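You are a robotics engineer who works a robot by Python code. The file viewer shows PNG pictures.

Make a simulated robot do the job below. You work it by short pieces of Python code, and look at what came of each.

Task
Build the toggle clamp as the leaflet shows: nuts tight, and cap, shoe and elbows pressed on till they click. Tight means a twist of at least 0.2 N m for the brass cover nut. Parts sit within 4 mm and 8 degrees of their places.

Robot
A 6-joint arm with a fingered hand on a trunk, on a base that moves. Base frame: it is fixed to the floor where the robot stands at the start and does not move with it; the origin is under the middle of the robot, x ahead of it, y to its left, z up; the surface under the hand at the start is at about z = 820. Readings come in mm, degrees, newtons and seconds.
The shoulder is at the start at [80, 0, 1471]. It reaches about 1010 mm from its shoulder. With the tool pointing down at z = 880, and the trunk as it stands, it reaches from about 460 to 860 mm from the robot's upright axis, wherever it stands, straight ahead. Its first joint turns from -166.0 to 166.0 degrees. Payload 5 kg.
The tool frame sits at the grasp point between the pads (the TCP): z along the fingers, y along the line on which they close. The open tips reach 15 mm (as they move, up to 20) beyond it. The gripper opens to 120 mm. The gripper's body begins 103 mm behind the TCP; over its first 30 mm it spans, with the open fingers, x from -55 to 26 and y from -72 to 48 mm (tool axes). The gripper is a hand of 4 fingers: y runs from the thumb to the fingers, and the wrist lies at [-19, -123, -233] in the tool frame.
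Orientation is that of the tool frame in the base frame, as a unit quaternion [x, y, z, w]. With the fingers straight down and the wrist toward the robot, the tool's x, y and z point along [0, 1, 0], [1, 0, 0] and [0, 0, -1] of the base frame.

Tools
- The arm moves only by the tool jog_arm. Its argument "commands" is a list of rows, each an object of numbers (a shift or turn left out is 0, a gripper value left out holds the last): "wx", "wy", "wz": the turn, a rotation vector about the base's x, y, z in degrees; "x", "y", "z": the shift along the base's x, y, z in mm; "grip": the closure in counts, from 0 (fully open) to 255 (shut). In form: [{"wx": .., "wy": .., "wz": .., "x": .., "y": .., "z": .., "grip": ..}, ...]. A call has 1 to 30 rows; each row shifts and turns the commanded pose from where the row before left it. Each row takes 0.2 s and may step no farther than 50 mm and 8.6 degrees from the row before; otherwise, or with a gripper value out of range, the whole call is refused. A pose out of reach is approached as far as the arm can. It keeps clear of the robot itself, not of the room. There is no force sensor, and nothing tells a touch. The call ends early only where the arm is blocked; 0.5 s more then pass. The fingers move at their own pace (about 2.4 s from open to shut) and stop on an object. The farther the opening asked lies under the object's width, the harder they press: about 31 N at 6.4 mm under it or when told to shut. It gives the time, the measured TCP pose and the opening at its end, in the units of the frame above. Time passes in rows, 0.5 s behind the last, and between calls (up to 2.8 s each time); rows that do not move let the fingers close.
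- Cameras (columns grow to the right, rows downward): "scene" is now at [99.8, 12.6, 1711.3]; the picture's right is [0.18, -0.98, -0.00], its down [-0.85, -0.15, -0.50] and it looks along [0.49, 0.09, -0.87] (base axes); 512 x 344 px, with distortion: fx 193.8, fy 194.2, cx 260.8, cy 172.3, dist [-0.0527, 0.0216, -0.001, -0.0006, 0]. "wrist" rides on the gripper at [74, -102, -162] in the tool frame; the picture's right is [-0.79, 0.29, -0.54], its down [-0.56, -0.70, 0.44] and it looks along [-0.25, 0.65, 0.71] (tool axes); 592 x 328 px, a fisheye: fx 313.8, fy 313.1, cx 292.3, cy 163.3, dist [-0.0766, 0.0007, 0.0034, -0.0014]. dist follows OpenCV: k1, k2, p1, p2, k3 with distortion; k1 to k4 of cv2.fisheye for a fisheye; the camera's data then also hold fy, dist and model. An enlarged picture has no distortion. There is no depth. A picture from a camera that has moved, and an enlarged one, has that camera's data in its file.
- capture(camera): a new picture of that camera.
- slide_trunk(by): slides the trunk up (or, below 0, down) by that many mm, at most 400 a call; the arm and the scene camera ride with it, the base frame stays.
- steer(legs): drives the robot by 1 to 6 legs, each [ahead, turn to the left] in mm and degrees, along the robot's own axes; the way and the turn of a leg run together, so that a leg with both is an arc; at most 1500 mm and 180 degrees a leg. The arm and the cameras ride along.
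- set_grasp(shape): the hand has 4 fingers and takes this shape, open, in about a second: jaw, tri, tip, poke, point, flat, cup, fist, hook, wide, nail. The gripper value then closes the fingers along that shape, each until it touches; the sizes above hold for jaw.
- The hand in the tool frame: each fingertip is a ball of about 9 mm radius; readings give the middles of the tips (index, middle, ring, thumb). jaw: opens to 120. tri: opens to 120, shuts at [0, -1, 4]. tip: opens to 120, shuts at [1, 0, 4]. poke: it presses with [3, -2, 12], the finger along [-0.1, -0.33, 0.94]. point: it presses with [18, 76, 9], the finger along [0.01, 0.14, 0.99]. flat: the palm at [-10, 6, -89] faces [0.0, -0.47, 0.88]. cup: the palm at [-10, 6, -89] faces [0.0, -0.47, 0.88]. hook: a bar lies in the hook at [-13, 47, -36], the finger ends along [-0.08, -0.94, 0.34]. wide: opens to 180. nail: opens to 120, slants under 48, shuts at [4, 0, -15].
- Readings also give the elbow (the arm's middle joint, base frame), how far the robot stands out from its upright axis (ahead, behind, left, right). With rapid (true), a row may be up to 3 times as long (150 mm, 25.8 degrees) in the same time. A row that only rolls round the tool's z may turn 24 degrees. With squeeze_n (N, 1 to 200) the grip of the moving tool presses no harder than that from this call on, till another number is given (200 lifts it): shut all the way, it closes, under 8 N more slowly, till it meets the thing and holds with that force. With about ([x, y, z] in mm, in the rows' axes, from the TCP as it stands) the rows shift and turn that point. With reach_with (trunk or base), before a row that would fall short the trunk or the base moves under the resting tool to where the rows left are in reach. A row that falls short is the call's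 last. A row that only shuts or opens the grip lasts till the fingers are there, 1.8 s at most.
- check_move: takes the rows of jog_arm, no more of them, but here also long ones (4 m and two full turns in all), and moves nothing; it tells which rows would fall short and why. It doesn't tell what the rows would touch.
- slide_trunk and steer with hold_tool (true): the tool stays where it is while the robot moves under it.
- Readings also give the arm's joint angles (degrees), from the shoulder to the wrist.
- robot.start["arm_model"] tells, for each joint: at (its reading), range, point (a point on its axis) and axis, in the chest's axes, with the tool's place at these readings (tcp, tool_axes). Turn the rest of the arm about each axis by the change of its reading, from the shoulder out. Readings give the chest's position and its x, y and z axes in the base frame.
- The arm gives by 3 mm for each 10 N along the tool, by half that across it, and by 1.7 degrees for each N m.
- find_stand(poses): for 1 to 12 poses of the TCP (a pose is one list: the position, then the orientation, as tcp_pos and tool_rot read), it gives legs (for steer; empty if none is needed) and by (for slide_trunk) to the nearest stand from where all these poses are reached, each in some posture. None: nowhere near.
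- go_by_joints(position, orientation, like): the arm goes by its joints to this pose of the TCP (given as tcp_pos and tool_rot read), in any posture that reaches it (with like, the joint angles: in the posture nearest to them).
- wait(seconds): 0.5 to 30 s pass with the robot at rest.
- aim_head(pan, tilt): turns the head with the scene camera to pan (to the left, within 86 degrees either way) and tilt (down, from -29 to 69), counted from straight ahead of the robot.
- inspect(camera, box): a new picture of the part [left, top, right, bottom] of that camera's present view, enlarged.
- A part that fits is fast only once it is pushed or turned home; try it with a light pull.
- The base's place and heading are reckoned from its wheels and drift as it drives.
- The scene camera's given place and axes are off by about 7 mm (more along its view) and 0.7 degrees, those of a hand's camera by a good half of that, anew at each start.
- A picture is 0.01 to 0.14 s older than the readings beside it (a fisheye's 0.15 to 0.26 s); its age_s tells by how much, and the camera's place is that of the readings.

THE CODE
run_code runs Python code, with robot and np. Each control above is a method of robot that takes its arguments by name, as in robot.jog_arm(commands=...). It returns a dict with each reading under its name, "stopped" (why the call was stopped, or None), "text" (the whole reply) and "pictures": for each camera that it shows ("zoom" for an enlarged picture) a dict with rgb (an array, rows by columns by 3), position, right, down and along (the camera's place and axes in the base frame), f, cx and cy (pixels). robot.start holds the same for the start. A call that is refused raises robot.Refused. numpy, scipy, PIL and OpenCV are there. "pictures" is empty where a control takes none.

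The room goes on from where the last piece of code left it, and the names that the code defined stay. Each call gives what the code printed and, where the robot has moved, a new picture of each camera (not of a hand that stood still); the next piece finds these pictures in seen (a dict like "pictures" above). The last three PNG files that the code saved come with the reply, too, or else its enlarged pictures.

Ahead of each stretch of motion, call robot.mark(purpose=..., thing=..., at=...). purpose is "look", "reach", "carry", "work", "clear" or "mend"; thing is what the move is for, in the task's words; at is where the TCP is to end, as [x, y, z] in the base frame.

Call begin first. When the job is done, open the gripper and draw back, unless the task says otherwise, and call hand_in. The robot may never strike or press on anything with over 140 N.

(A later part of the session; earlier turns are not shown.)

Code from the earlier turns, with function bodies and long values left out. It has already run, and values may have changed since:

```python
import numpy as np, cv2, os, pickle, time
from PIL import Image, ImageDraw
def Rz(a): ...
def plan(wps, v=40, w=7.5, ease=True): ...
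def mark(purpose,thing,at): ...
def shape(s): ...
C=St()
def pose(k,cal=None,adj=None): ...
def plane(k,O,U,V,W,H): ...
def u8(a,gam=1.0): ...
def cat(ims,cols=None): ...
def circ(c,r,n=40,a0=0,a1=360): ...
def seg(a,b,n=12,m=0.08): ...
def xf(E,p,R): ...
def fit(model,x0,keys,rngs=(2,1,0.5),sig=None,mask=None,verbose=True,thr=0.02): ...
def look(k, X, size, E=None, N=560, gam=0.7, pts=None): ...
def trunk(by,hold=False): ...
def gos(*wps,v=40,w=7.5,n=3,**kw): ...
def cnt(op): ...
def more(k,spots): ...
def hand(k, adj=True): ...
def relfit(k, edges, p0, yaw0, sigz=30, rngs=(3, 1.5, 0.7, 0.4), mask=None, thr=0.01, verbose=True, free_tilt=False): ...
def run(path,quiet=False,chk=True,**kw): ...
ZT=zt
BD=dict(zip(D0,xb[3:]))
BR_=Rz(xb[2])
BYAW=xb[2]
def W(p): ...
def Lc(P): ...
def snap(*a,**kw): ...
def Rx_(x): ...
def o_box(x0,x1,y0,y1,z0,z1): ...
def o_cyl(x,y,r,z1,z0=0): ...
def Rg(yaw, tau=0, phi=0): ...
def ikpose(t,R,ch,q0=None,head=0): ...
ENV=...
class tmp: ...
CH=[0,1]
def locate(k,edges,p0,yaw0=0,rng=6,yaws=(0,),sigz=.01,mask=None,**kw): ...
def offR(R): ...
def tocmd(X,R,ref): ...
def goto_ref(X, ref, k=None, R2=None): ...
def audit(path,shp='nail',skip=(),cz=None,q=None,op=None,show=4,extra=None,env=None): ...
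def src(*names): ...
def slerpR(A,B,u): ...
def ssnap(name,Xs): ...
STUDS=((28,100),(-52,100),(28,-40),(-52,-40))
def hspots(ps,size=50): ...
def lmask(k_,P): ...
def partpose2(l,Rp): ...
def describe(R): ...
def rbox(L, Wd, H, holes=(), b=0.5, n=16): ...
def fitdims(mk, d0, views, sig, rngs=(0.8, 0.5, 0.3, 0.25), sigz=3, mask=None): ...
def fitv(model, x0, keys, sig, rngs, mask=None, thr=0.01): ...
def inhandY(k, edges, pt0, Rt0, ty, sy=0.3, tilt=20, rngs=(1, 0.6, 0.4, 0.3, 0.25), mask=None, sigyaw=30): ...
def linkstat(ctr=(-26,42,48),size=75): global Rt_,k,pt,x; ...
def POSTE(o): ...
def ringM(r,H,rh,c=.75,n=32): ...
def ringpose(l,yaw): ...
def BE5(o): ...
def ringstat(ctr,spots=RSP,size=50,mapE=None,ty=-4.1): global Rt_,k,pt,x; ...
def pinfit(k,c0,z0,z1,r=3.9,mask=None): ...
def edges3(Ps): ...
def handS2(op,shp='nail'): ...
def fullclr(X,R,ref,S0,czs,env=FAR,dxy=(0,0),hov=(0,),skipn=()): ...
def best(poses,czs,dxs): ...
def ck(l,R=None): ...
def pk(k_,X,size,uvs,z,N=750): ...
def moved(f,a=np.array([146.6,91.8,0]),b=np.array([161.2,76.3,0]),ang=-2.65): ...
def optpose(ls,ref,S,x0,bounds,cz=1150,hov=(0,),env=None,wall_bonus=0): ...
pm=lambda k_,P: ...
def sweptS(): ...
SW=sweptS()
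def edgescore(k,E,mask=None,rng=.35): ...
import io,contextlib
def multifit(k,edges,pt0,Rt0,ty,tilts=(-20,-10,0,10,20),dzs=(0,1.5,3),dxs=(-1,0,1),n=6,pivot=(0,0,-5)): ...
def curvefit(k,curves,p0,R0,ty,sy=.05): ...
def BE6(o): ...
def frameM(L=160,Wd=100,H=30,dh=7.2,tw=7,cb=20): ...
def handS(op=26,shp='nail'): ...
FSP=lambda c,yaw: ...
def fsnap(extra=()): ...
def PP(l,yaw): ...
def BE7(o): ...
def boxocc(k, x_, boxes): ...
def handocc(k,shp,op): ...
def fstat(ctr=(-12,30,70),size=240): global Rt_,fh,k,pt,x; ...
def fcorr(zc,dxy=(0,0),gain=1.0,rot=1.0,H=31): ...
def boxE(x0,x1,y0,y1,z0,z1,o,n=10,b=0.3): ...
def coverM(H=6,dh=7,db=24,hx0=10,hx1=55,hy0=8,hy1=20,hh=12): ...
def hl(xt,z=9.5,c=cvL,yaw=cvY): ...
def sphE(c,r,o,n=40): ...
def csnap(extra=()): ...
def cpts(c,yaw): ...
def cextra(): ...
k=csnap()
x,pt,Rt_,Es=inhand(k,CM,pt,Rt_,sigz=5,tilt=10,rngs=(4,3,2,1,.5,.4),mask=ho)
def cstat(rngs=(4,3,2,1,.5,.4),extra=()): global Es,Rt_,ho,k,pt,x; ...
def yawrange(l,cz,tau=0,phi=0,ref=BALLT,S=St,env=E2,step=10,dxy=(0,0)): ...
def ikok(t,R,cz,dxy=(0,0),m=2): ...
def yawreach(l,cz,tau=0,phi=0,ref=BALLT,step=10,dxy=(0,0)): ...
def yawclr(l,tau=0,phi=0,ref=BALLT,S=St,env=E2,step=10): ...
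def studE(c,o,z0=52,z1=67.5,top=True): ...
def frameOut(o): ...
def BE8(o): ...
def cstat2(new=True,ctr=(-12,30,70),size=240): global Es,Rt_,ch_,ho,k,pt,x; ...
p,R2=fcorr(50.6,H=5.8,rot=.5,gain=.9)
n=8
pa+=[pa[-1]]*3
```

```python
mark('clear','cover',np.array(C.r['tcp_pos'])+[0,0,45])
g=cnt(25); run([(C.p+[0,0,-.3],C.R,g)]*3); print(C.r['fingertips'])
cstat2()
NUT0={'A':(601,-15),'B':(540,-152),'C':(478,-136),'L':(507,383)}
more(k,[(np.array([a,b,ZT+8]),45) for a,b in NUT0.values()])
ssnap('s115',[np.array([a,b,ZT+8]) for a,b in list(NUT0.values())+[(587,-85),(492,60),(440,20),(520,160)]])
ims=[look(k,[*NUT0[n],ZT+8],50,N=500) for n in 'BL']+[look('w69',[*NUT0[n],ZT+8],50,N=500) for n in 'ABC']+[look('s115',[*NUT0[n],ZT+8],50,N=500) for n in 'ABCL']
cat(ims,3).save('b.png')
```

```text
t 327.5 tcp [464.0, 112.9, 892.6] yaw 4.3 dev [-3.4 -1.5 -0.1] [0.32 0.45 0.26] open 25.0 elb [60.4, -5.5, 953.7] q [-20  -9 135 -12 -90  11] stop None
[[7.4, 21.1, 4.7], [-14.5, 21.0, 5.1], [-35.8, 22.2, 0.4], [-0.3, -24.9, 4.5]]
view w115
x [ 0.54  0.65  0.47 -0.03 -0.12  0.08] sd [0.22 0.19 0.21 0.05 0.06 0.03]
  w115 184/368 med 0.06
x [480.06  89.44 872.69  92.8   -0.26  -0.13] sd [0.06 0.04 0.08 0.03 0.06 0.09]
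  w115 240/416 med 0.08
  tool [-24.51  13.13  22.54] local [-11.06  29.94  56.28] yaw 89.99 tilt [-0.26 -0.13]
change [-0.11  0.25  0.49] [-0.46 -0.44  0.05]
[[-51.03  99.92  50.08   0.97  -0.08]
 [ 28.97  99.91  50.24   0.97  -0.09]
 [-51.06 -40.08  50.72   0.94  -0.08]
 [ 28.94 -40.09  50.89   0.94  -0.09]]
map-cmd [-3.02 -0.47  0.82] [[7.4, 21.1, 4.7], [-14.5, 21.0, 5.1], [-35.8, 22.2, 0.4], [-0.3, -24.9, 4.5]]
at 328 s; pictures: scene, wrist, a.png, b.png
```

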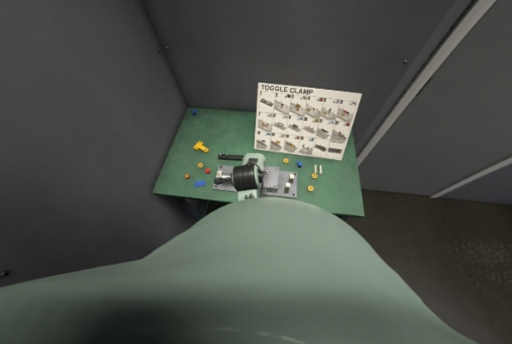

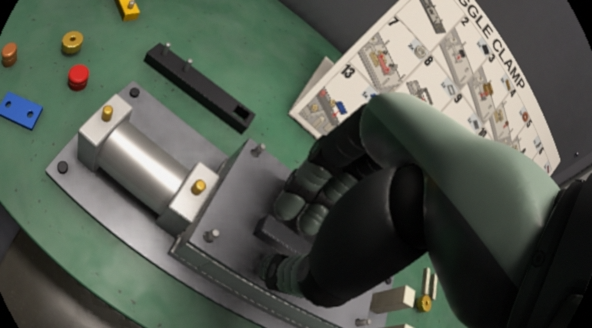

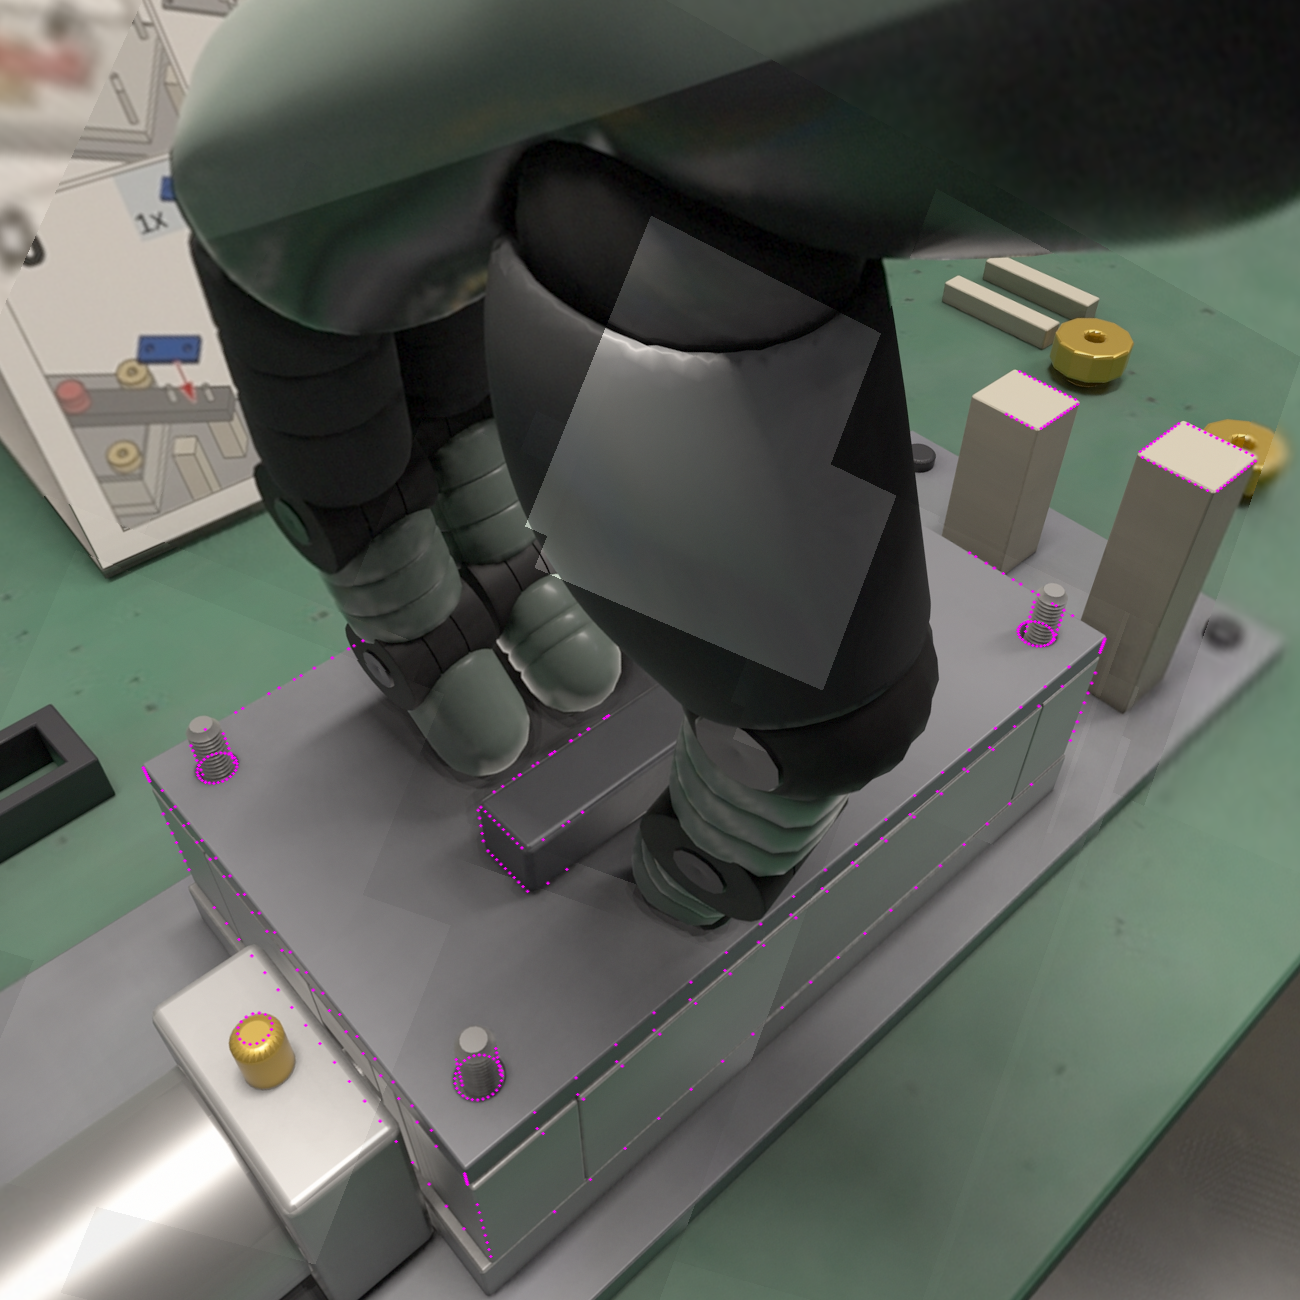

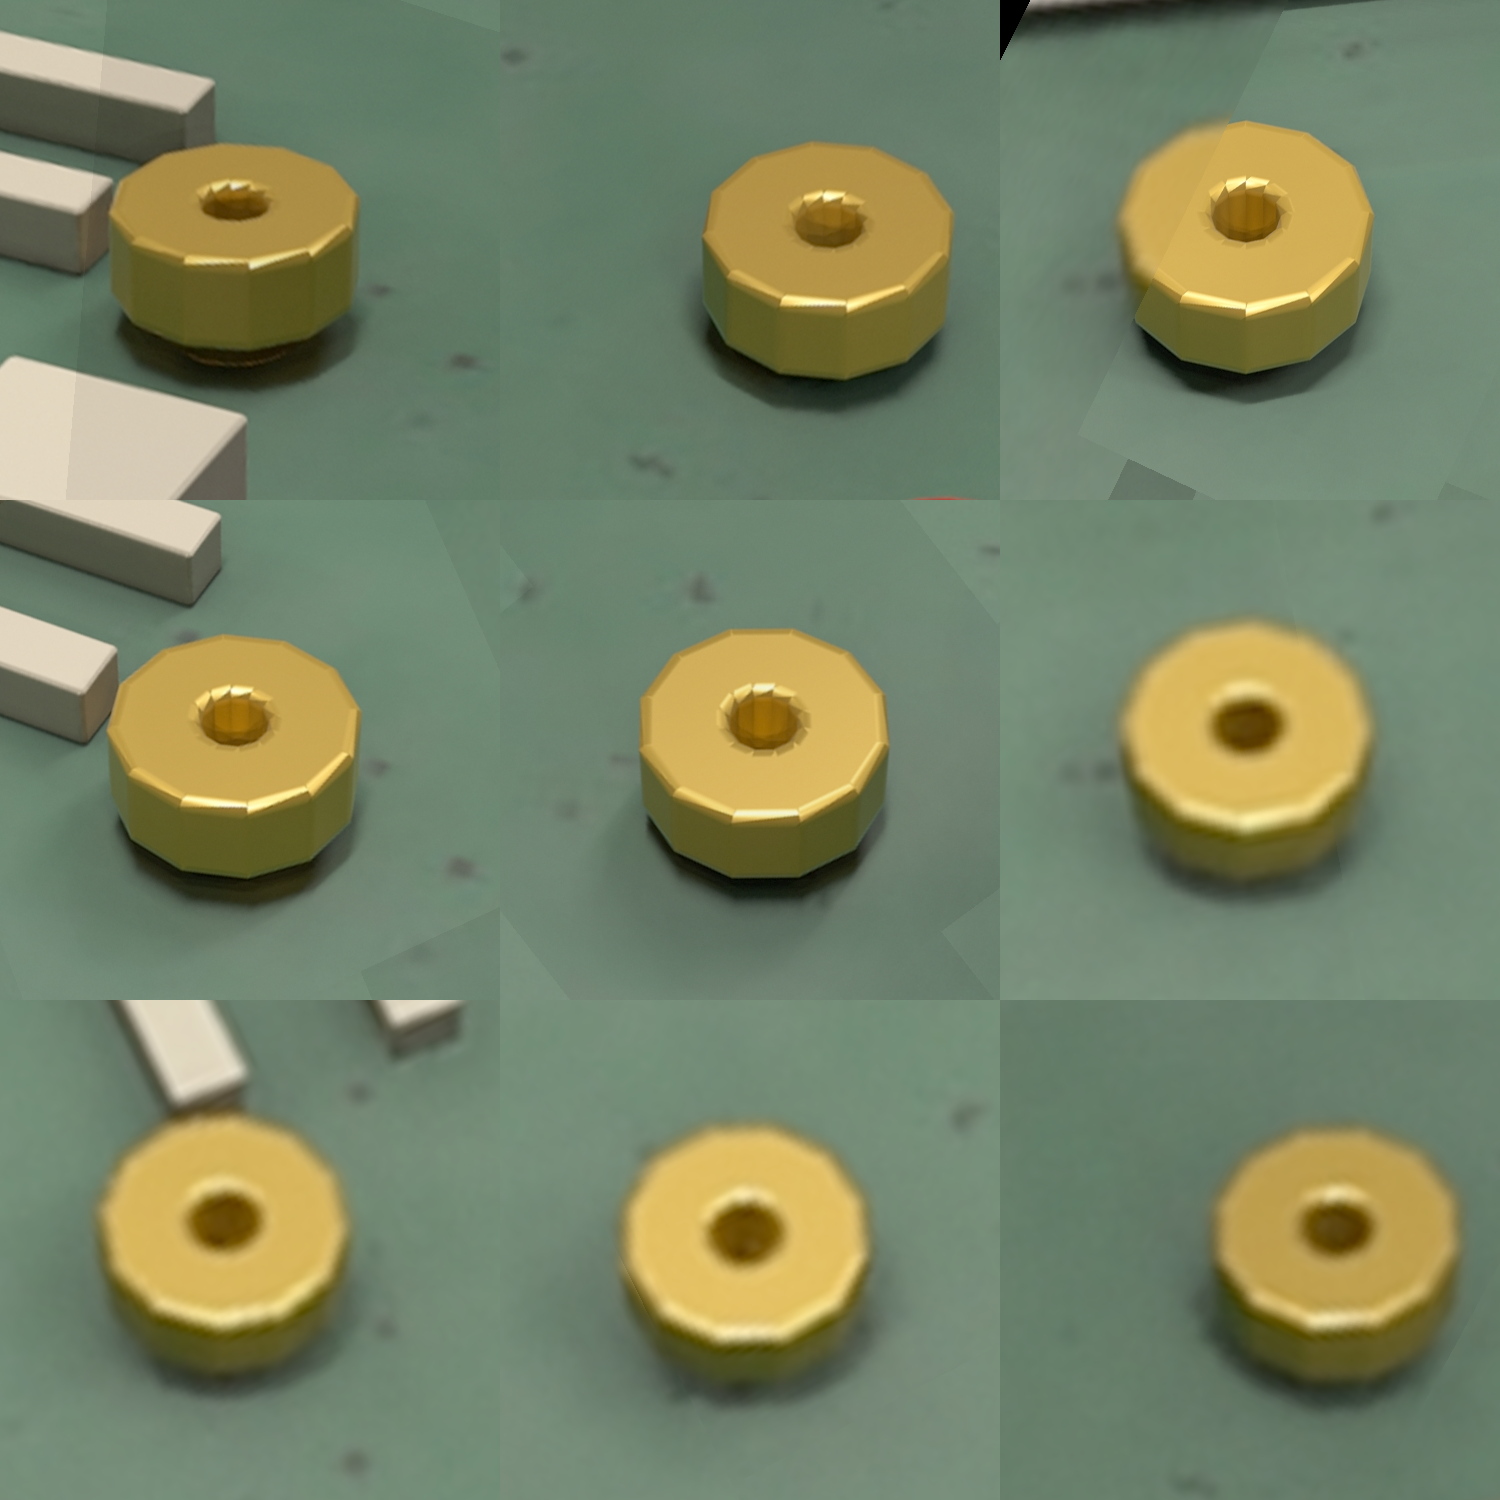

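```python
COVX=x.copy()
def nutM(Rv=12.4,Hk=11,rh=3.3,c=.6):
    an=np.radians(np.arange(13)*30.); V=np.c_[np.cos(an),np.sin(an)]*Rv
    def f(o):
        a=np.degrees(np.arctan2(o[1],o[0])); E=[]; vis=[]
        for i in range(12):
            nn=(V[i]+V[i+1])/2; vis.append((o[:2]-nn)@nn>0)
        for i in range(12):
            z=-Hk+c if vis[i] else -c; E.append(seg([*V[i],z],[*V[i+1],z],4,.2))
        an_=[(V[i][0]-o[0])*o[1]-(V[i][1]-o[1])*o[0] for i in range(12)]; an_=[an_[i]/np.linalg.norm(V[i]-o[:2]) for i in range(12)]
        for i in (int(np.argmin(an_)),int(np.argmax(an_))): E.append(seg([*V[i],-c],[*V[i],-Hk+c],5,.15))
        return E+[circ([0,0,-c],rh,8,a-60,a+60)]
    return f
NM=nutM()
def nutloc(k_,p0,sigz=.01,rng=6,mask=None,model=None):
    with contextlib.redirect_stdout(io.StringIO()):
        x_,xt,E=locate(k_,model or NM,np.array(p0,float),0,rng=rng,yaws=(0,5,10,15,20,25),sigz=sigz,mask=mask)
    return x_,xt,E
vw={}
for k_,n in (('w115','B'),('w115','L'),('w69','A'),('w69','B'),('w69','C'),('s115','A'),('s115','B'),('s115','C'),('s115','L'),('w111','B'),('w111','L'),('w100','L'),('w49','L')):
    try:
        x_,xt,E=nutloc(k_,[*NUT0[n],ZT+15.5],rng=12); vw[k_,n]=x_; print(k_,n,Lc(x_[:3]),round((x_[3]-BYAW)%30,1))
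    except Exception as e: print(k_,n,e)
```

```text
<string>:23: RuntimeWarning: Mean of empty slice.
numpy/_core/_methods.py:136: RuntimeWarning: invalid value encountered in divide
  ret = um.true_divide(
w115 B tuple index out of range
w115 L [ 33.53 313.94  15.5 ] 26.9
w69 A [103.63 -79.79  15.5 ] 21.8
w69 B [  37.11 -211.03   15.5 ] 2.0
w69 C [ -25.71 -193.36   15.5 ] 22.2
s115 A [103.17 -79.74  15.5 ] 10.8
s115 B [  37.3  -211.31   15.5 ] 23.9
s115 C [ -25.82 -193.86   15.5 ] 19.6
s115 L [ 34.13 313.79  15.5 ] 22.5
w111 B tuple index out of range
w111 L [ 32.85 314.2   15.5 ] 28.4
w100 L [ 33.39 315.21  15.5 ] 26.3
w49 L tuple index out of range
at 328 s; pictures: none, as the robot has not moved
```

```python
def nutyaw(k_,p,model=None,mask=None,sigz=.01):
    best=[]
    for y0 in range(0,30,5):
        x_,xt,E=relfit(k_,model or NM,p,y0,sigz=sigz,rngs=(.8,.5,.3),verbose=False,mask=mask)
        best.append((edgescore(k_,E),x_,xt,E))
    return max(best,key=lambda b:b[0])[1:]
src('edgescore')
ims=[]; V2={}
for k_,n,k0 in (('w115','B','w69'),('w115','L','w115'),('w69','A','w69'),('w69','B','w69'),('w69','C','w69'),('w100','L','w100')):
    x_,xt,E=nutyaw(k_,vw[k0,n][:3]); V2[k_,n]=x_
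    def m(v,kk):
        Q=Rz(v[3]); return xf(nutM(*v[4:7])(Q.T@(pose(kk)[0]-v[:3])),v[:3],Q)
    v=fit(m,[*x_[:4],12.4,11,3.3],[k_],rngs=(.8,.5,.3,.2),sig=[5,5,.01,10,1,2,1],thr=.01,verbose=False); print(k_,n,Lc(v[:3]),round((v[3]-BYAW)%30,1),v[4:])
    ims.append(look(k_,v[:3]-[0,0,6],40,m(v,k_),N=500))
cat(ims,3).save('a.png')
```

```text
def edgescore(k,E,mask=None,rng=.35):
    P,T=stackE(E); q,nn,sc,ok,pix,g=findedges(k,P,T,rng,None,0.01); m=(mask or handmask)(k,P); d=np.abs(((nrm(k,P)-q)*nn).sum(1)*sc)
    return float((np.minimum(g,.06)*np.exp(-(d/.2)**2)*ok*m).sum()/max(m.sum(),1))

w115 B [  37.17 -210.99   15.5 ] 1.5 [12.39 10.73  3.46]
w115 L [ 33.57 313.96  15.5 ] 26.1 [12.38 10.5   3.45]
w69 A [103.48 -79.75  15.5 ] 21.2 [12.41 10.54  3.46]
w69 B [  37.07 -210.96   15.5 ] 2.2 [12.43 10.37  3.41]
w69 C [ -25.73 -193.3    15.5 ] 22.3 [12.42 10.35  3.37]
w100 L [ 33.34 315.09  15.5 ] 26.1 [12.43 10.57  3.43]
at 328 s; pictures: a.png
```

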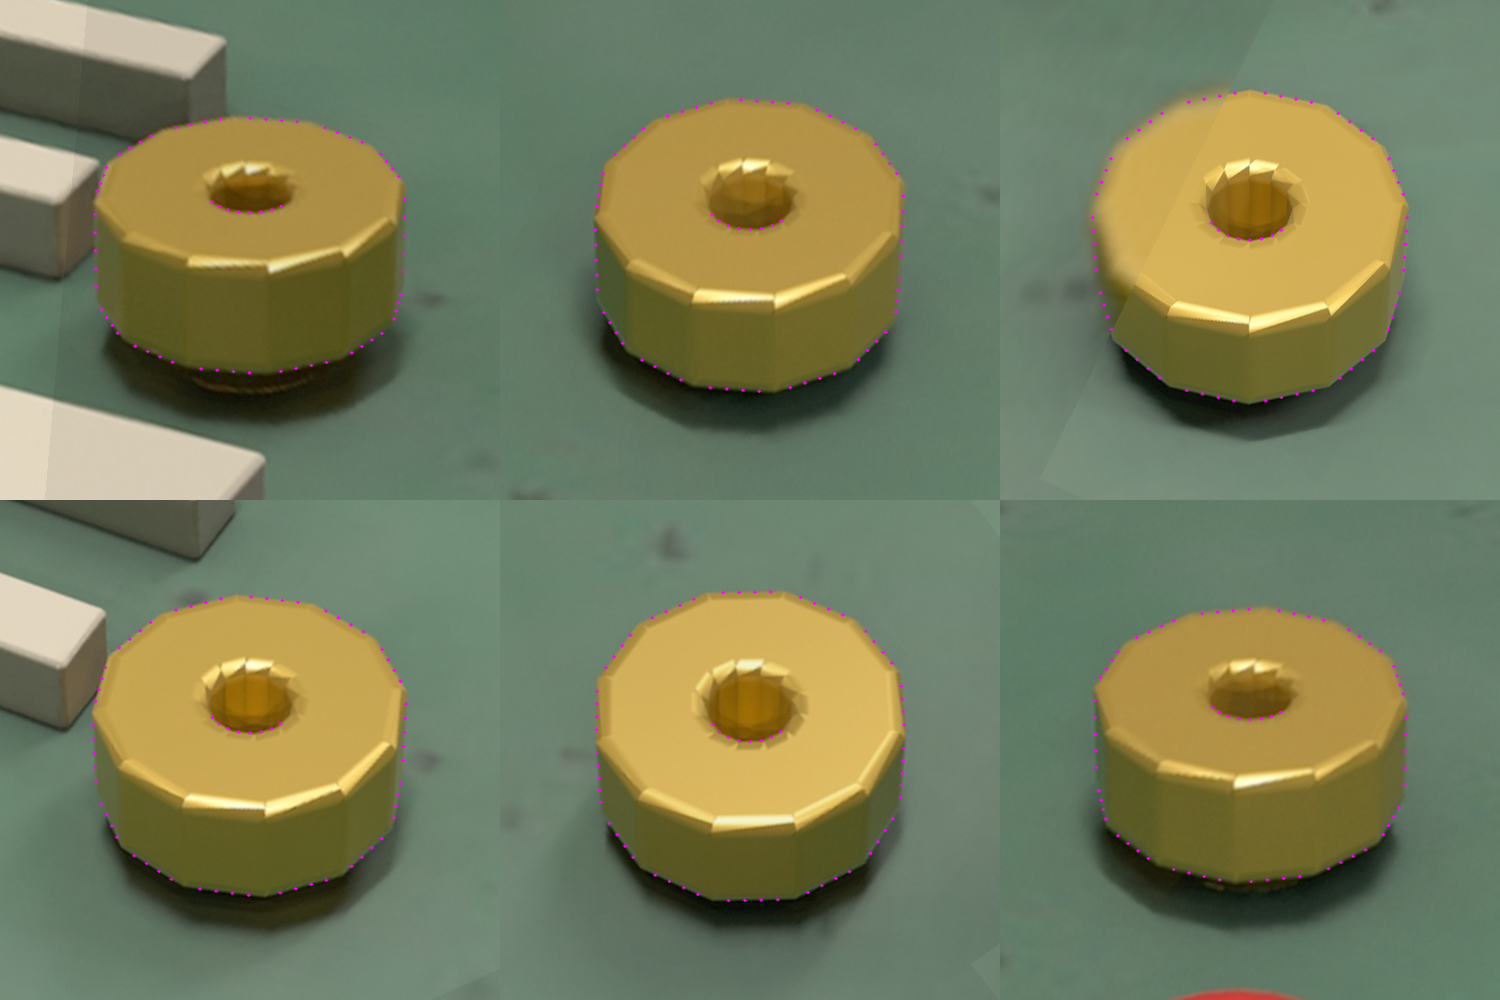

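```python
NM=nutM(12.41,10.5,3.43)
NUT={'A':(103.5,-79.8,6.2),'B':(37.1,-211.0,17.0),'C':(-25.7,-193.3,7.3),'L':(33.4,314.5,11.1)}
ssnap('s116',[W((a,b,0)) for a in (-30,100) for b in (-220,-110,0,110,220,330)])
def topview(k_,x0,x1,y0,y1,z=0,res=.5,gam=.7):
    O=W((x1,y1,z)); U=BR_@[0,-res,0]; V=BR_@[-res,0,0]; im,_=plane(k_,O,U,V,int((y1-y0)/res),int((x1-x0)/res)); im=u8(im,gam).copy()
    for yy in range(int(np.ceil(y0/50))*50,int(y1),50): u=int((y1-yy)/res); cv2.line(im,(u,0),(u,10),(255,255,0),1); cv2.putText(im,str(yy),(u-12,24),0,.45,(255,255,0),1)
    for xx_ in range(int(np.ceil(x0/50))*50,int(x1),50): v=int((x1-xx_)/res); cv2.line(im,(0,v),(10,v),(255,255,0),1); cv2.putText(im,str(xx_),(12,v+4),0,.45,(255,255,0),1)
    return im
cat([topview('s116',-130,200,-290,420,z=5),topview('s91',-130,200,-290,420,z=5)],1).save('a.png')
```

```text
at 328 s; pictures: a.png
```

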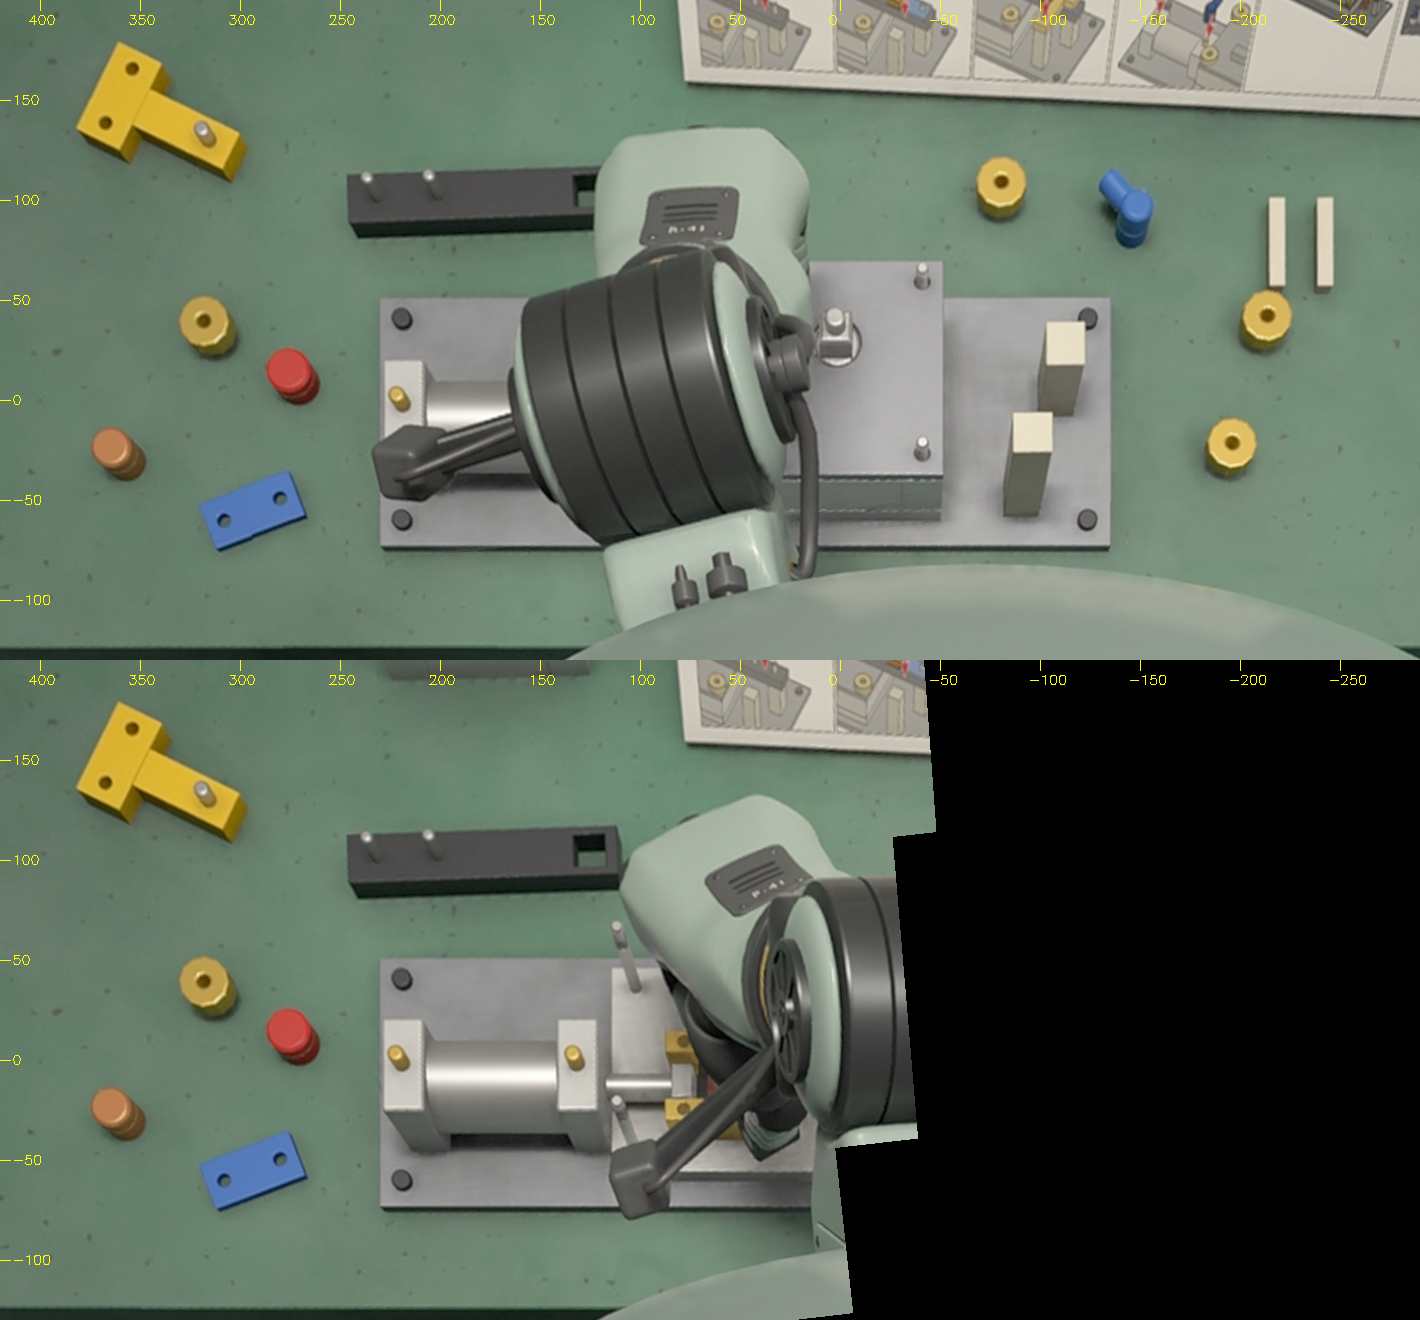

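```python
for n in ('pivot','pin','rod','rail1','rail2','slider','bush','link','ringA','ringB','nutL','plate'): ENV.pop(n,None)
ENV['base']=o_box(-73,51,-135,230,0,11); ENV['frame']=o_box(-62,38,-50,110,0,56.5); ENV['handle']=o_box(-32.2,-18.4,29.8,74.7,0,69.6)
ENV['crank']=lambda P: np.minimum(o_box(-7.5,7.5,-7.5,7.5,0,71)(P),o_cyl(0,0,5,79)(P))
ENV['port1']=o_cyl(-26,121.55,4,63); ENV['port2']=o_cyl(-26,206,4,63)
ENV['elbowN']=lambda P: np.minimum(o_cyl(86,-145,8.5,26)(P),o_cyl(98,-136,8,26)(P))
ENV['strips']=o_box(55,100,-246,-214,0,8); ENV['cap']=o_cyl(8,271,11.5,19); ENV['shoe']=o_cyl(-30,357,10,21); ENV['shim']=o_box(-75,-35,267,320,0,5)
ENV['arm']=lambda P: np.minimum(o_box(83,113,110,246,0,15)(P),o_box(93,102,195,235,0,28)(P))
for n,v in NUT.items(): ENV['nut'+n]=o_cyl(v[0],v[1],12.5,15.5)
St=handS2(38,'tip'); print(list(ENV))
def envno(*sk): return {n:f for n,f in ENV.items() if n not in sk}
for n,v in NUT.items():
    print(n,'clr ',*yawclr((v[0],v[1],10.3),env=envno('table','nut'+n)))
    for cz in (1450,1500,1550): print(n,cz,yawreach((v[0],v[1],10.3),cz))
```

```text
['wall', 'lwall', 'table', 'board', 'wedge', 'foot', 'cyl', 'port1', 'port2', 'sFL', 'sNL', 'sFR', 'sNR', 'elbowF', 'crank', 'shoe', 'cap', 'T', 'postF', 'postN', 'frame', 'arm', 'base', 'handle', 'elbowN', 'strips', 'shim', 'nutA', 'nutB', 'nutC', 'nutL']
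A clr  #|#oxx#####|#########|#######oo|#########| {('thumb', 'elbowN'), ('cam', 'board')}
A 1450 .|##..#####|#########|#########|#######..|
A 1500 .|...######|#########|#########|##.......|
A 1550 .|.....####|#########|#########|.........|
B clr  x|xo#######|oxxxxxxxx|xo#######|oxxxxxxxx| {('index', 'strips'), ('thumb', 'strips')}
B 1450 .|....#####|#########|#########|#........|
B 1500 #|#########|#########|#########|#####...#|
B 1550 .|.########|#########|#########|#........|
C clr  #|#########|#########|#########|#########| set()
C 1450 .|.....####|#########|########.|.........|
C 1500 .|....#####|#########|#########|##.......|
C 1550 #|#########|#########|#########|#####...#|
L clr  #|###oxxxo#|#########|###oxxxo#|#########| {('index', 'cap'), ('thumb', 'cap')}
L 1450 .|........#|#########|#########|######...|
L 1500 .|.........|.########|#########|####.....|
L 1550 .|.........|...######|#########|##.......|
at 328 s; pictures: none, as the robot has not moved
```

```python
Sc=handS2(22,'tip'); So=handS2(33,'tip')
for nm,st in zip(('FL','NL','FR','NR'),STUDS):
    e=envno('table','frame','s'+nm)
    print(nm,'shut   ',*yawclr((*st,67.5),S=Sc,env=e)); print(nm,'open   ',*yawclr((*st,67.5),S=So,env=e))
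    for dx in (0,-60,-110):
        for phi in (0,-5): print(nm,'%4d %2d'%(dx,phi),yawreach((*st,67.5),1550,phi=phi,dxy=(dx,0)))
```

```text
FL shut    #|#########|#########|#########|#########| set()
FL open    #|#########|#########|#########|#########| set()
FL    0  0 #|......###|#########|#########|#########|
FL    0 -5 .|......###|#########|#########|########.|
FL  -60  0 .|....#####|#########|#########|#####....|
FL  -60 -5 .|..#######|#########|#########|########.|
FL -110  0 .|.......##|#########|#########|##.......|
FL -110 -5 .|......###|#########|#########|###......|
NL shut    #|#ooxoo###|#oooo####|#ooooo###|#ooxoo###| {('thumb', 'handle'), ('index', 'handle'), ('index', 'port1'), ('thumb', 'port1')}
NL open    #|oxxxxxo##|#oxxxo###|#oxxxo###|#oxxxo###| {('thumb', 'handle'), ('index', 'handle'), ('index', 'port1'), ('thumb', 'port1')}
NL    0  0 .|.........|#######..|...######|####.....|
NL    0 -5 .|........#|#########|#########|#####....|
NL  -60  0 .|.......##|#########|#########|######...|
NL  -60 -5 .|.......##|#########|#########|######...|
NL -110  0 #|...######|#########|#########|#########|
NL -110 -5 #|..#######|#########|#########|#########|
FR shut    #|#########|#########|#########|#########| set()
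FR open    #|#########|#oxoo####|#########|#ooo#####| {('index', 'crank'), ('thumb', 'crank')}
FR    0  0 .|.....####|#########|#########|####.....|
FR    0 -5 .|.....####|#########|#########|#####....|
FR  -60  0 .|.########|#########|#########|#####....|
FR  -60 -5 .|.########|#########|#########|#######..|
FR -110  0 .|.....####|#########|#########|#........|
FR -110 -5 .|...######|#########|#########|##.......|
NR shut    #|#########|#########|#########|#########| set()
NR open    #|######ooo|oo#######|######ooo|oo#######| {('index', 'postN'), ('thumb', 'postN')}
NR    0  0 .|.......##|####.....|...######|##.......|
NR    0 -5 .|......###|####.....|.########|##.......|
NR  -60  0 .|......###|#########|#########|###......|
NR  -60 -5 .|.....####|#########|#########|####.....|
NR -110  0 .|....#####|#########|#########|#######..|
NR -110 -5 .|...######|#########|#########|########.|
at 328 s; pictures: none, as the robot has not moved
```

```python
DZ=190
t0=C.p+offR(C.R)+[0,0,DZ]; print(fullclr(t0,C.R,np.zeros(3),SW,(1550,),env=ENV))
NREF=np.array([1,0,9.7]); Rn=Rg(101.1+BYAW,0,0); Xn=W((33.4,314.5,10.3)); pn=tocmd(Xn,Rn,NREF); g=cnt(38)
with tmp(C.p+[0,0,DZ],C.R,0): pa=plan([(pn+[0,-25,75],slerpR(C.R,Rn,.88),g),(pn+[0,0,24],Rn,g)],v=32,w=8)
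pa+=[pa[-1]]*2
q=audit(pa,'tip',skip=('table',),cz=1550,show=6); print(np.round(q))
print(np.round(audit([(pn,Rn,g)],'tip',skip=('table',),cz=1550,q=q,show=6)))
```

```text
(172.2, 1550, [(172.2, 'sweep', 'crank'), (177.9, 'sweep', 'handle'), (181.3, 'sweep', 'sFL')], array([-21.,  -8., 135., -13., -89.,  11.]))
margins [135.6  57.8  13.8 125.8  27.4  85.2] err 0.01 max step [ 1.2  4.6 11.2  4.8  3.2  8.7]
rows 17 [(14.6, 'thumb', 'nutL', 14), (17.5, 'thumb', 'cap', 14), (41.9, 'index', 'shoe', 14), (48.9, 'thumb', 'cyl', 10), (50.8, 'thumb', 'base', 13), (52.7, 'thumb', 'arm', 14)]
[-28.  28.  48.  38. -71. -87.]
margins [135.6  93.2  37.4 124.2  49.3  81. ] err 0.00 max step 
rows 1 [(6.2, 'thumb', 'nutL', 0), (11.6, 'thumb', 'cap', 0), (36.5, 'index', 'shoe', 0), (41.3, 'thumb', 'base', 0), (44.6, 'thumb', 'arm', 0), (51.1, 'ring', 'T', 0)]
[-28.  31.  39.  40. -66. -91.]
at 328 s; pictures: none, as the robot has not moved
```

```python
mark('clear','cover',np.array(C.r['tcp_pos'])+[0,0,DZ])
trunk(DZ)
mark('reach','brass cover nut',Xn-Rn@NREF)
shape('tip')
pa=plan([(pn+[0,-25,75],slerpR(C.R,Rn,.88),g),(pn+[0,0,24],Rn,g)],v=32,w=8); pa+=[pa[-1]]*2
run(pa); print(C.r['fingertips'])
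k=snap([(Xn,45),(Xn,100),(W((8,271,10)),50),(W((-30,357,10)),50),(W((-55,293,3)),80)]); ho=handocc(k,'tip',38)
x,xt,E=nutloc(k,W((33.4,314.5,15.5)),mask=ho); x,xt,E=nutyaw(k,x[:3],mask=ho)
t,R=hand(k); print(Lc(x[:3]),(x[3]-BYAW)%30,xt,describe(R),t-C.p)
o=pose(k)[0]; ft=np.array(C.r['fingertips'])
Image.fromarray(look(k,x[:3]+[0,0,8],90,E+[sphE(t+R@(f_+[0,0,5.2]),9,o) for f_ in ft[[0,3]]],N=1000)).save('a.png')
```

```text
t 330.2 tcp [462.6, 111.9, 1082.8] yaw 4.3 dev [-4.8 -2.5  0.1] [0.08 0.36 0.26] open 23.4 elb [57.1, -8.7, 1143.8] q [-21  -9 135 -12 -89  11] stop None
chest [-0.2, 0.3, 1550.6] 190.5
tip 112.0 [[1.3, 66.7, 3.2], [-12.2, -4.4, -50.0], [-33.7, -10.3, -61.8], [-0.4, -69.3, 3.5]]
t 334.8 tcp [510.0, 373.8, 860.4] yaw 104.1 dev [-3.5 -1.8  0.6] [0.17 0.48 0.22] open 37.4 elb [275.9, 108.8, 1207.9] q [-28  28  49  38 -71 -87] stop None
[[-0.4, 27.1, 4.3], [-10.9, -3.9, -56.1], [-32.8, -7.6, -65.1], [-0.1, -29.7, 3.5]]
view w116
[ 32.09 313.99  15.5 ] 25.983754801543537 [-0.    0.47 28.75] yaw 101.3 tau 0.4 phi 0.3 [-3.95 -0.86  0.83]
at 335 s; pictures: scene, wrist, a.png
```

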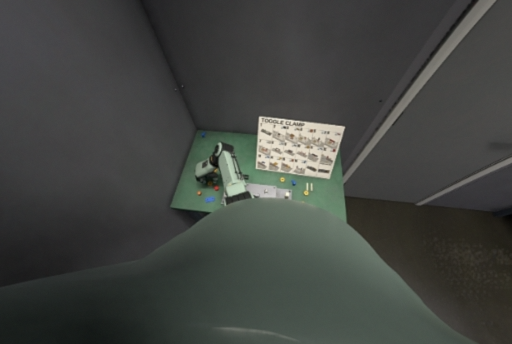

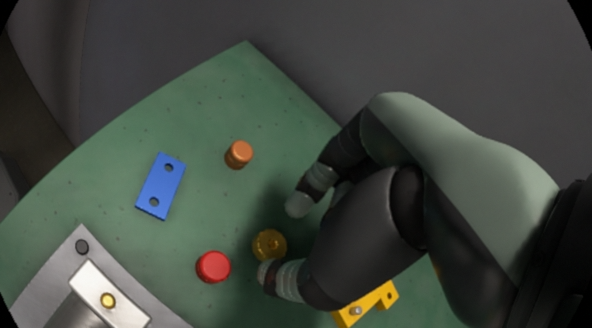

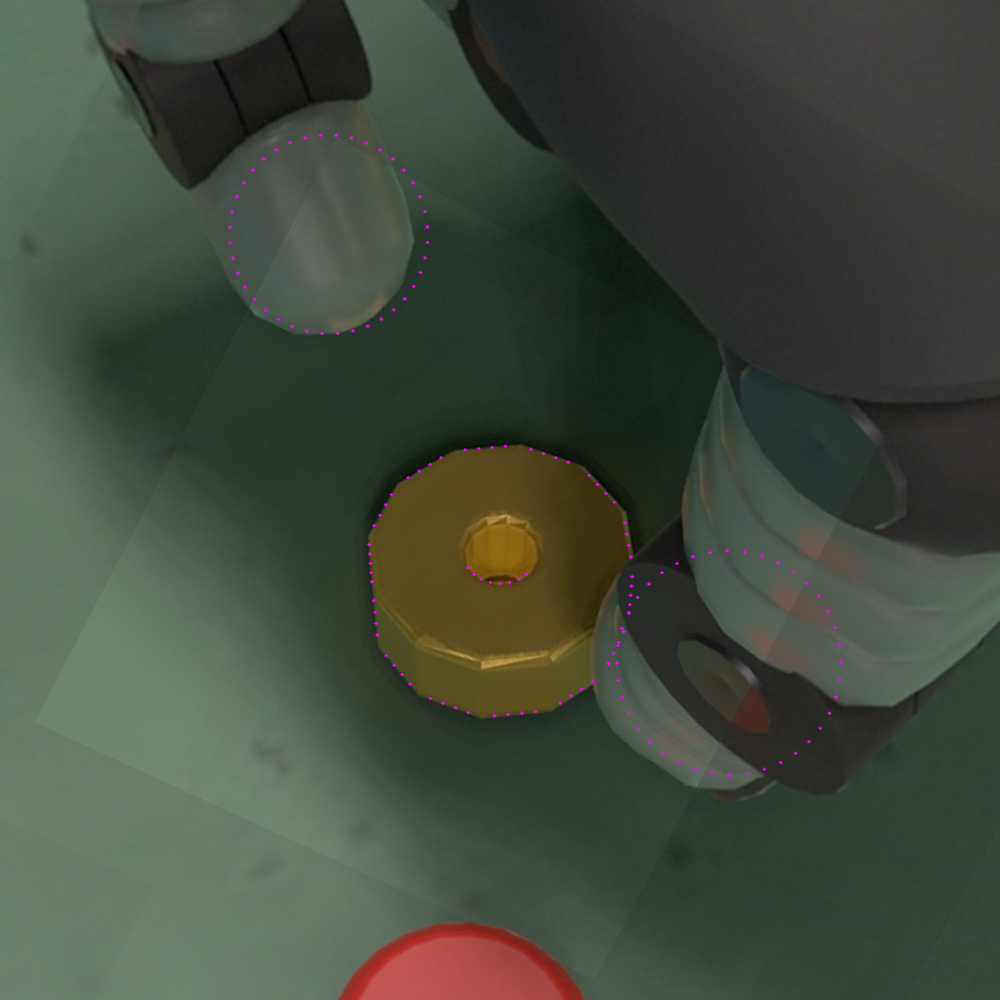

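```python
NTOP=np.array([1.0,0,4.6])
p,R2=goto_ref(x[:3],NTOP,k)
gos((p,R2),v=9,n=2)
run([(C.p,C.R,255)]*3,squeeze_n=20); print(C.r['fingertips'])
mark('carry','brass cover nut',W((28,100,80)))
gos((C.p+[0,0,14],C.R),v=5,n=3); print(C.r['fingertips'])
pt=NTOP.copy(); Rt_=R.T@Rx_(x)
def nsnap(extra=(),wide=True): return snap(hspots([[0,0,-5]],45)+hspots([[0,0,-15]],90)+list(extra),wide=wide)
k=nsnap(); ho=handocc(k,'tip',20)
x,pt,Rt_,Es=inhandY(k,NM,pt,Rt_,0,sy=.5,mask=ho,rngs=(1.5,1,.6,.4,.3))
cat([look(k,x[:3]-[0,0,5],60,Es,N=800,gam=.55),look(k,x[:3]-[0,0,5],60,None,N=800,gam=.55)]).save('a.png')
```

```text
t 336.1 tcp [510.5, 375.2, 836.3] yaw 104.0 dev [-3.7 -1.1  0.6] [0.17 0.48 0.1 ] open 37.4 elb [286.8, 114.7, 1221.3] q [-28  31  40  40 -66 -91] stop None
t 337.8 tcp [510.3, 375.1, 836.1] yaw 104.0 dev [-3.9 -1.2  0.4] [0.17 0.48 0.1 ] open 19.6 elb [286.8, 114.7, 1221.3] q [-28  30  40  40 -66 -91] stop None
[[0.3, 18.1, 4.0], [-10.6, -4.1, -64.1], [-32.4, -7.8, -72.1], [-0.5, -18.4, 2.8]]
t 339.4 tcp [510.7, 376.2, 850.0] yaw 104.0 dev [-3.5 -0.1  0.3] [0.17 0.48 0.1 ] open 19.3 elb [282.4, 110.8, 1213.9] q [-28  29  45  39 -69 -88] stop None
[[0.3, 18.1, 4.0], [-11.3, -3.5, -68.0], [-33.0, -5.2, -77.9], [-0.5, -18.4, 2.8]]
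view w117
  tool [2.57 0.15 3.05] local [ 30.08 315.36  30.45] yaw -6.84 tilt [-1.8  -0.45  0.  ]
at 339 s; pictures: scene, wrist, a.png
```

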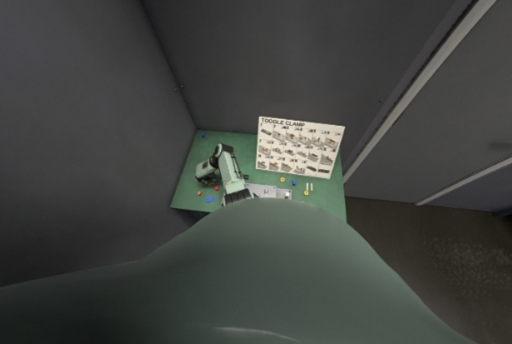

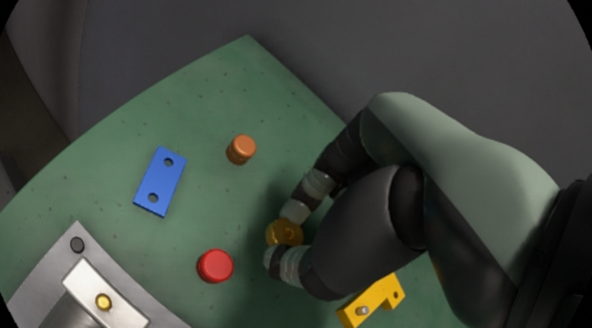

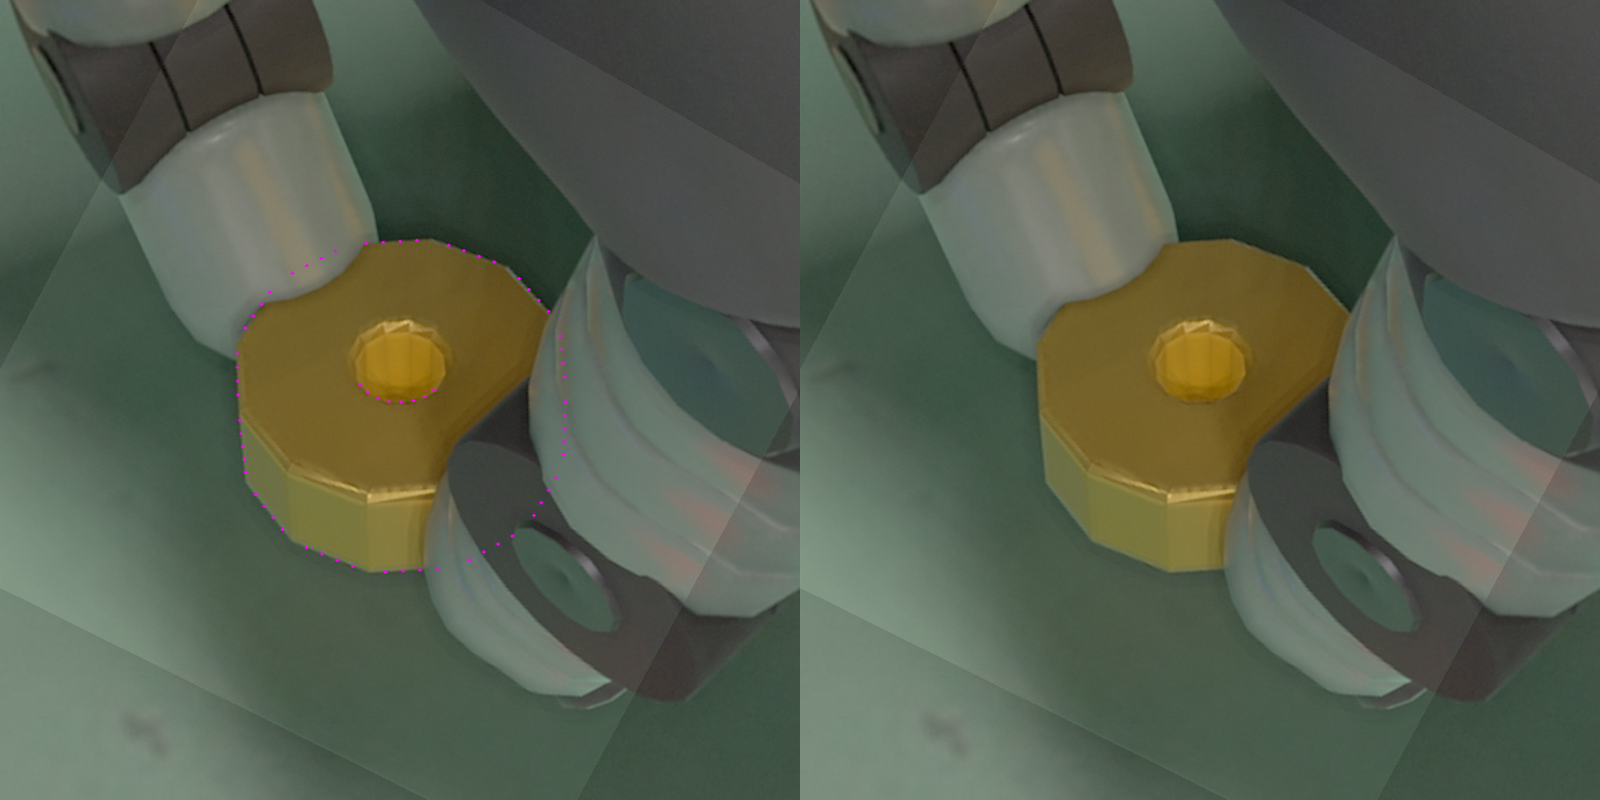

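```python
def nmask(k_,op=20):
    # nut edge points hidden by thumb or index
    t,R=hand(k_); o=pose(k_)[0]; ft=np.array(C.r['fingertips']); ho=handocc(k_,'tip',op); ci=t+R@(ft[0]+[1,1.5,5.2])
    return lambda kk,P: ho(kk,P)&(np.linalg.norm(P-ci,axis=1)>11)
for ty,sy in ((0,5),(0,.3),(1,.3)):
    r_=inhandY(k,NM,pt,Rt_,ty,sy=sy,mask=nmask(k),rngs=(.5,.3,.25,.2)); print(edgescore(k,r_[3],nmask(k)))
for yaw in (150,160,165,170,175):
    R=Rg(yaw+BYAW,0,0); t=W((28,100,90))-R@pt; print(yaw,[np.round(ikpose(t-offR(R)-[0,0,d],R,np.array([*CH,1550.]))[0]) for d in (0,18)])
for yaw in (-100,-110,-115,-120):
    R=Rg(yaw+BYAW,0,0); t=W((28,100,90))-R@pt; print(yaw,[np.round(ikpose(t-offR(R)-[0,0,d],R,np.array([*CH,1550.]))[0]) for d in (0,18)])
```

```text
tool [2.46 0.33 3.34] local [ 30.15 315.56  30.15] yaw -6.70 tilt [-1.4  -0.41  0.  ]
0.05475737203222766
  tool [2.61 0.09 2.92] local [ 30.06 315.3   30.57] yaw -6.55 tilt [-1.61 -0.15  0.  ]
0.05454477386320203
  tool [2.16 0.84 4.21] local [ 30.34 316.12  29.28] yaw -6.43 tilt [-0.47 -0.49  0.  ]
0.05445574763870808
150 [array([ -12.,   30.,   54.,   24., -112., -137.]), array([ -12.,   31.,   49.,   24., -108., -138.])]
160 [array([ -14.,   32.,   50.,   20., -114., -145.]), array([ -14.,   33.,   45.,   20., -110., -147.])]
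165 [array([ -15.,   33.,   49.,   18., -114., -150.]), array([ -15.,   34.,   43.,   17., -110., -151.])]
170 [array([ -16.,   34.,   48.,   15., -115., -154.]), array([ -16.,   35.,   42.,   15., -111., -155.])]
175 [array([ -18.,   34.,   47.,   13., -115., -158.]), array([ -18.,   35.,   41.,   13., -111., -159.])]
-100 [array([ -33.,   20.,   70.,  -30., -113.,  125.]), array([ -33.,   21.,   66.,  -29., -110.,  126.])]
-110 [array([ -32.,   23.,   65.,  -26., -115.,  134.]), array([ -32.,   24.,   61.,  -25., -112.,  135.])]
-115 [array([ -31.,   25.,   63.,  -24., -115.,  138.]), array([ -31.,   25.,   58.,  -23., -113.,  140.])]
-120 [array([ -31.,   26.,   60.,  -21., -115.,  143.]), array([ -31.,   27.,   56.,  -21., -114.,  145.])]
at 339 s; pictures: none, as the robot has not moved
```

```python
x,pt,Rt_,Es=inhandY(k,NM,pt,Rt_,0.45,sy=.2,mask=nmask(k),rngs=(.5,.3,.25,.2))
def NP(l,hy,phi=0,tau=0): 
    R=Rg(hy+BYAW,tau,phi); return tocmd(W(l),R,pt),R,255
def nextra(): 
    P=np.vstack([circ([0,0,-5],7,12)[0],[[0,0,-10]]]); return np.c_[pt+P@Rt_.T,np.full(len(P),5.5)]
ENV.pop('nutL',None)
pa=plan([NP((30,290,70),108),NP((28,150,92),140),NP((28,100,91),150),NP((28,100,89),150)],v=26,w=7); pa+=[pa[-1]]*3
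q=audit(pa,'tip',skip=('table',),op=22,extra=nextra(),show=6); print(np.round(q))
```

```text
tool [2.41 0.43 3.5 ] local [ 30.18 315.67  30.  ] yaw -6.58 tilt [-1.22 -0.34  0.  ]
margins [136.2  93.1  45.5 125.7   3.3  35.1] err 0.01 max step [2.  1.1 5.4 2.5 6.  5.8]
rows 15 [(4.3, 'part', 'sFL', 11), (17.0, 'part', 'frame', 11), (17.6, 'thumb', 'cap', 0), (24.5, 'index', 'cyl', 5), (30.3, 'index', 'port1', 11), (32.3, 'index', 'port2', 6)]
[ -12.   30.   53.   24. -112. -137.]
at 339 s; pictures: none, as the robot has not moved
```

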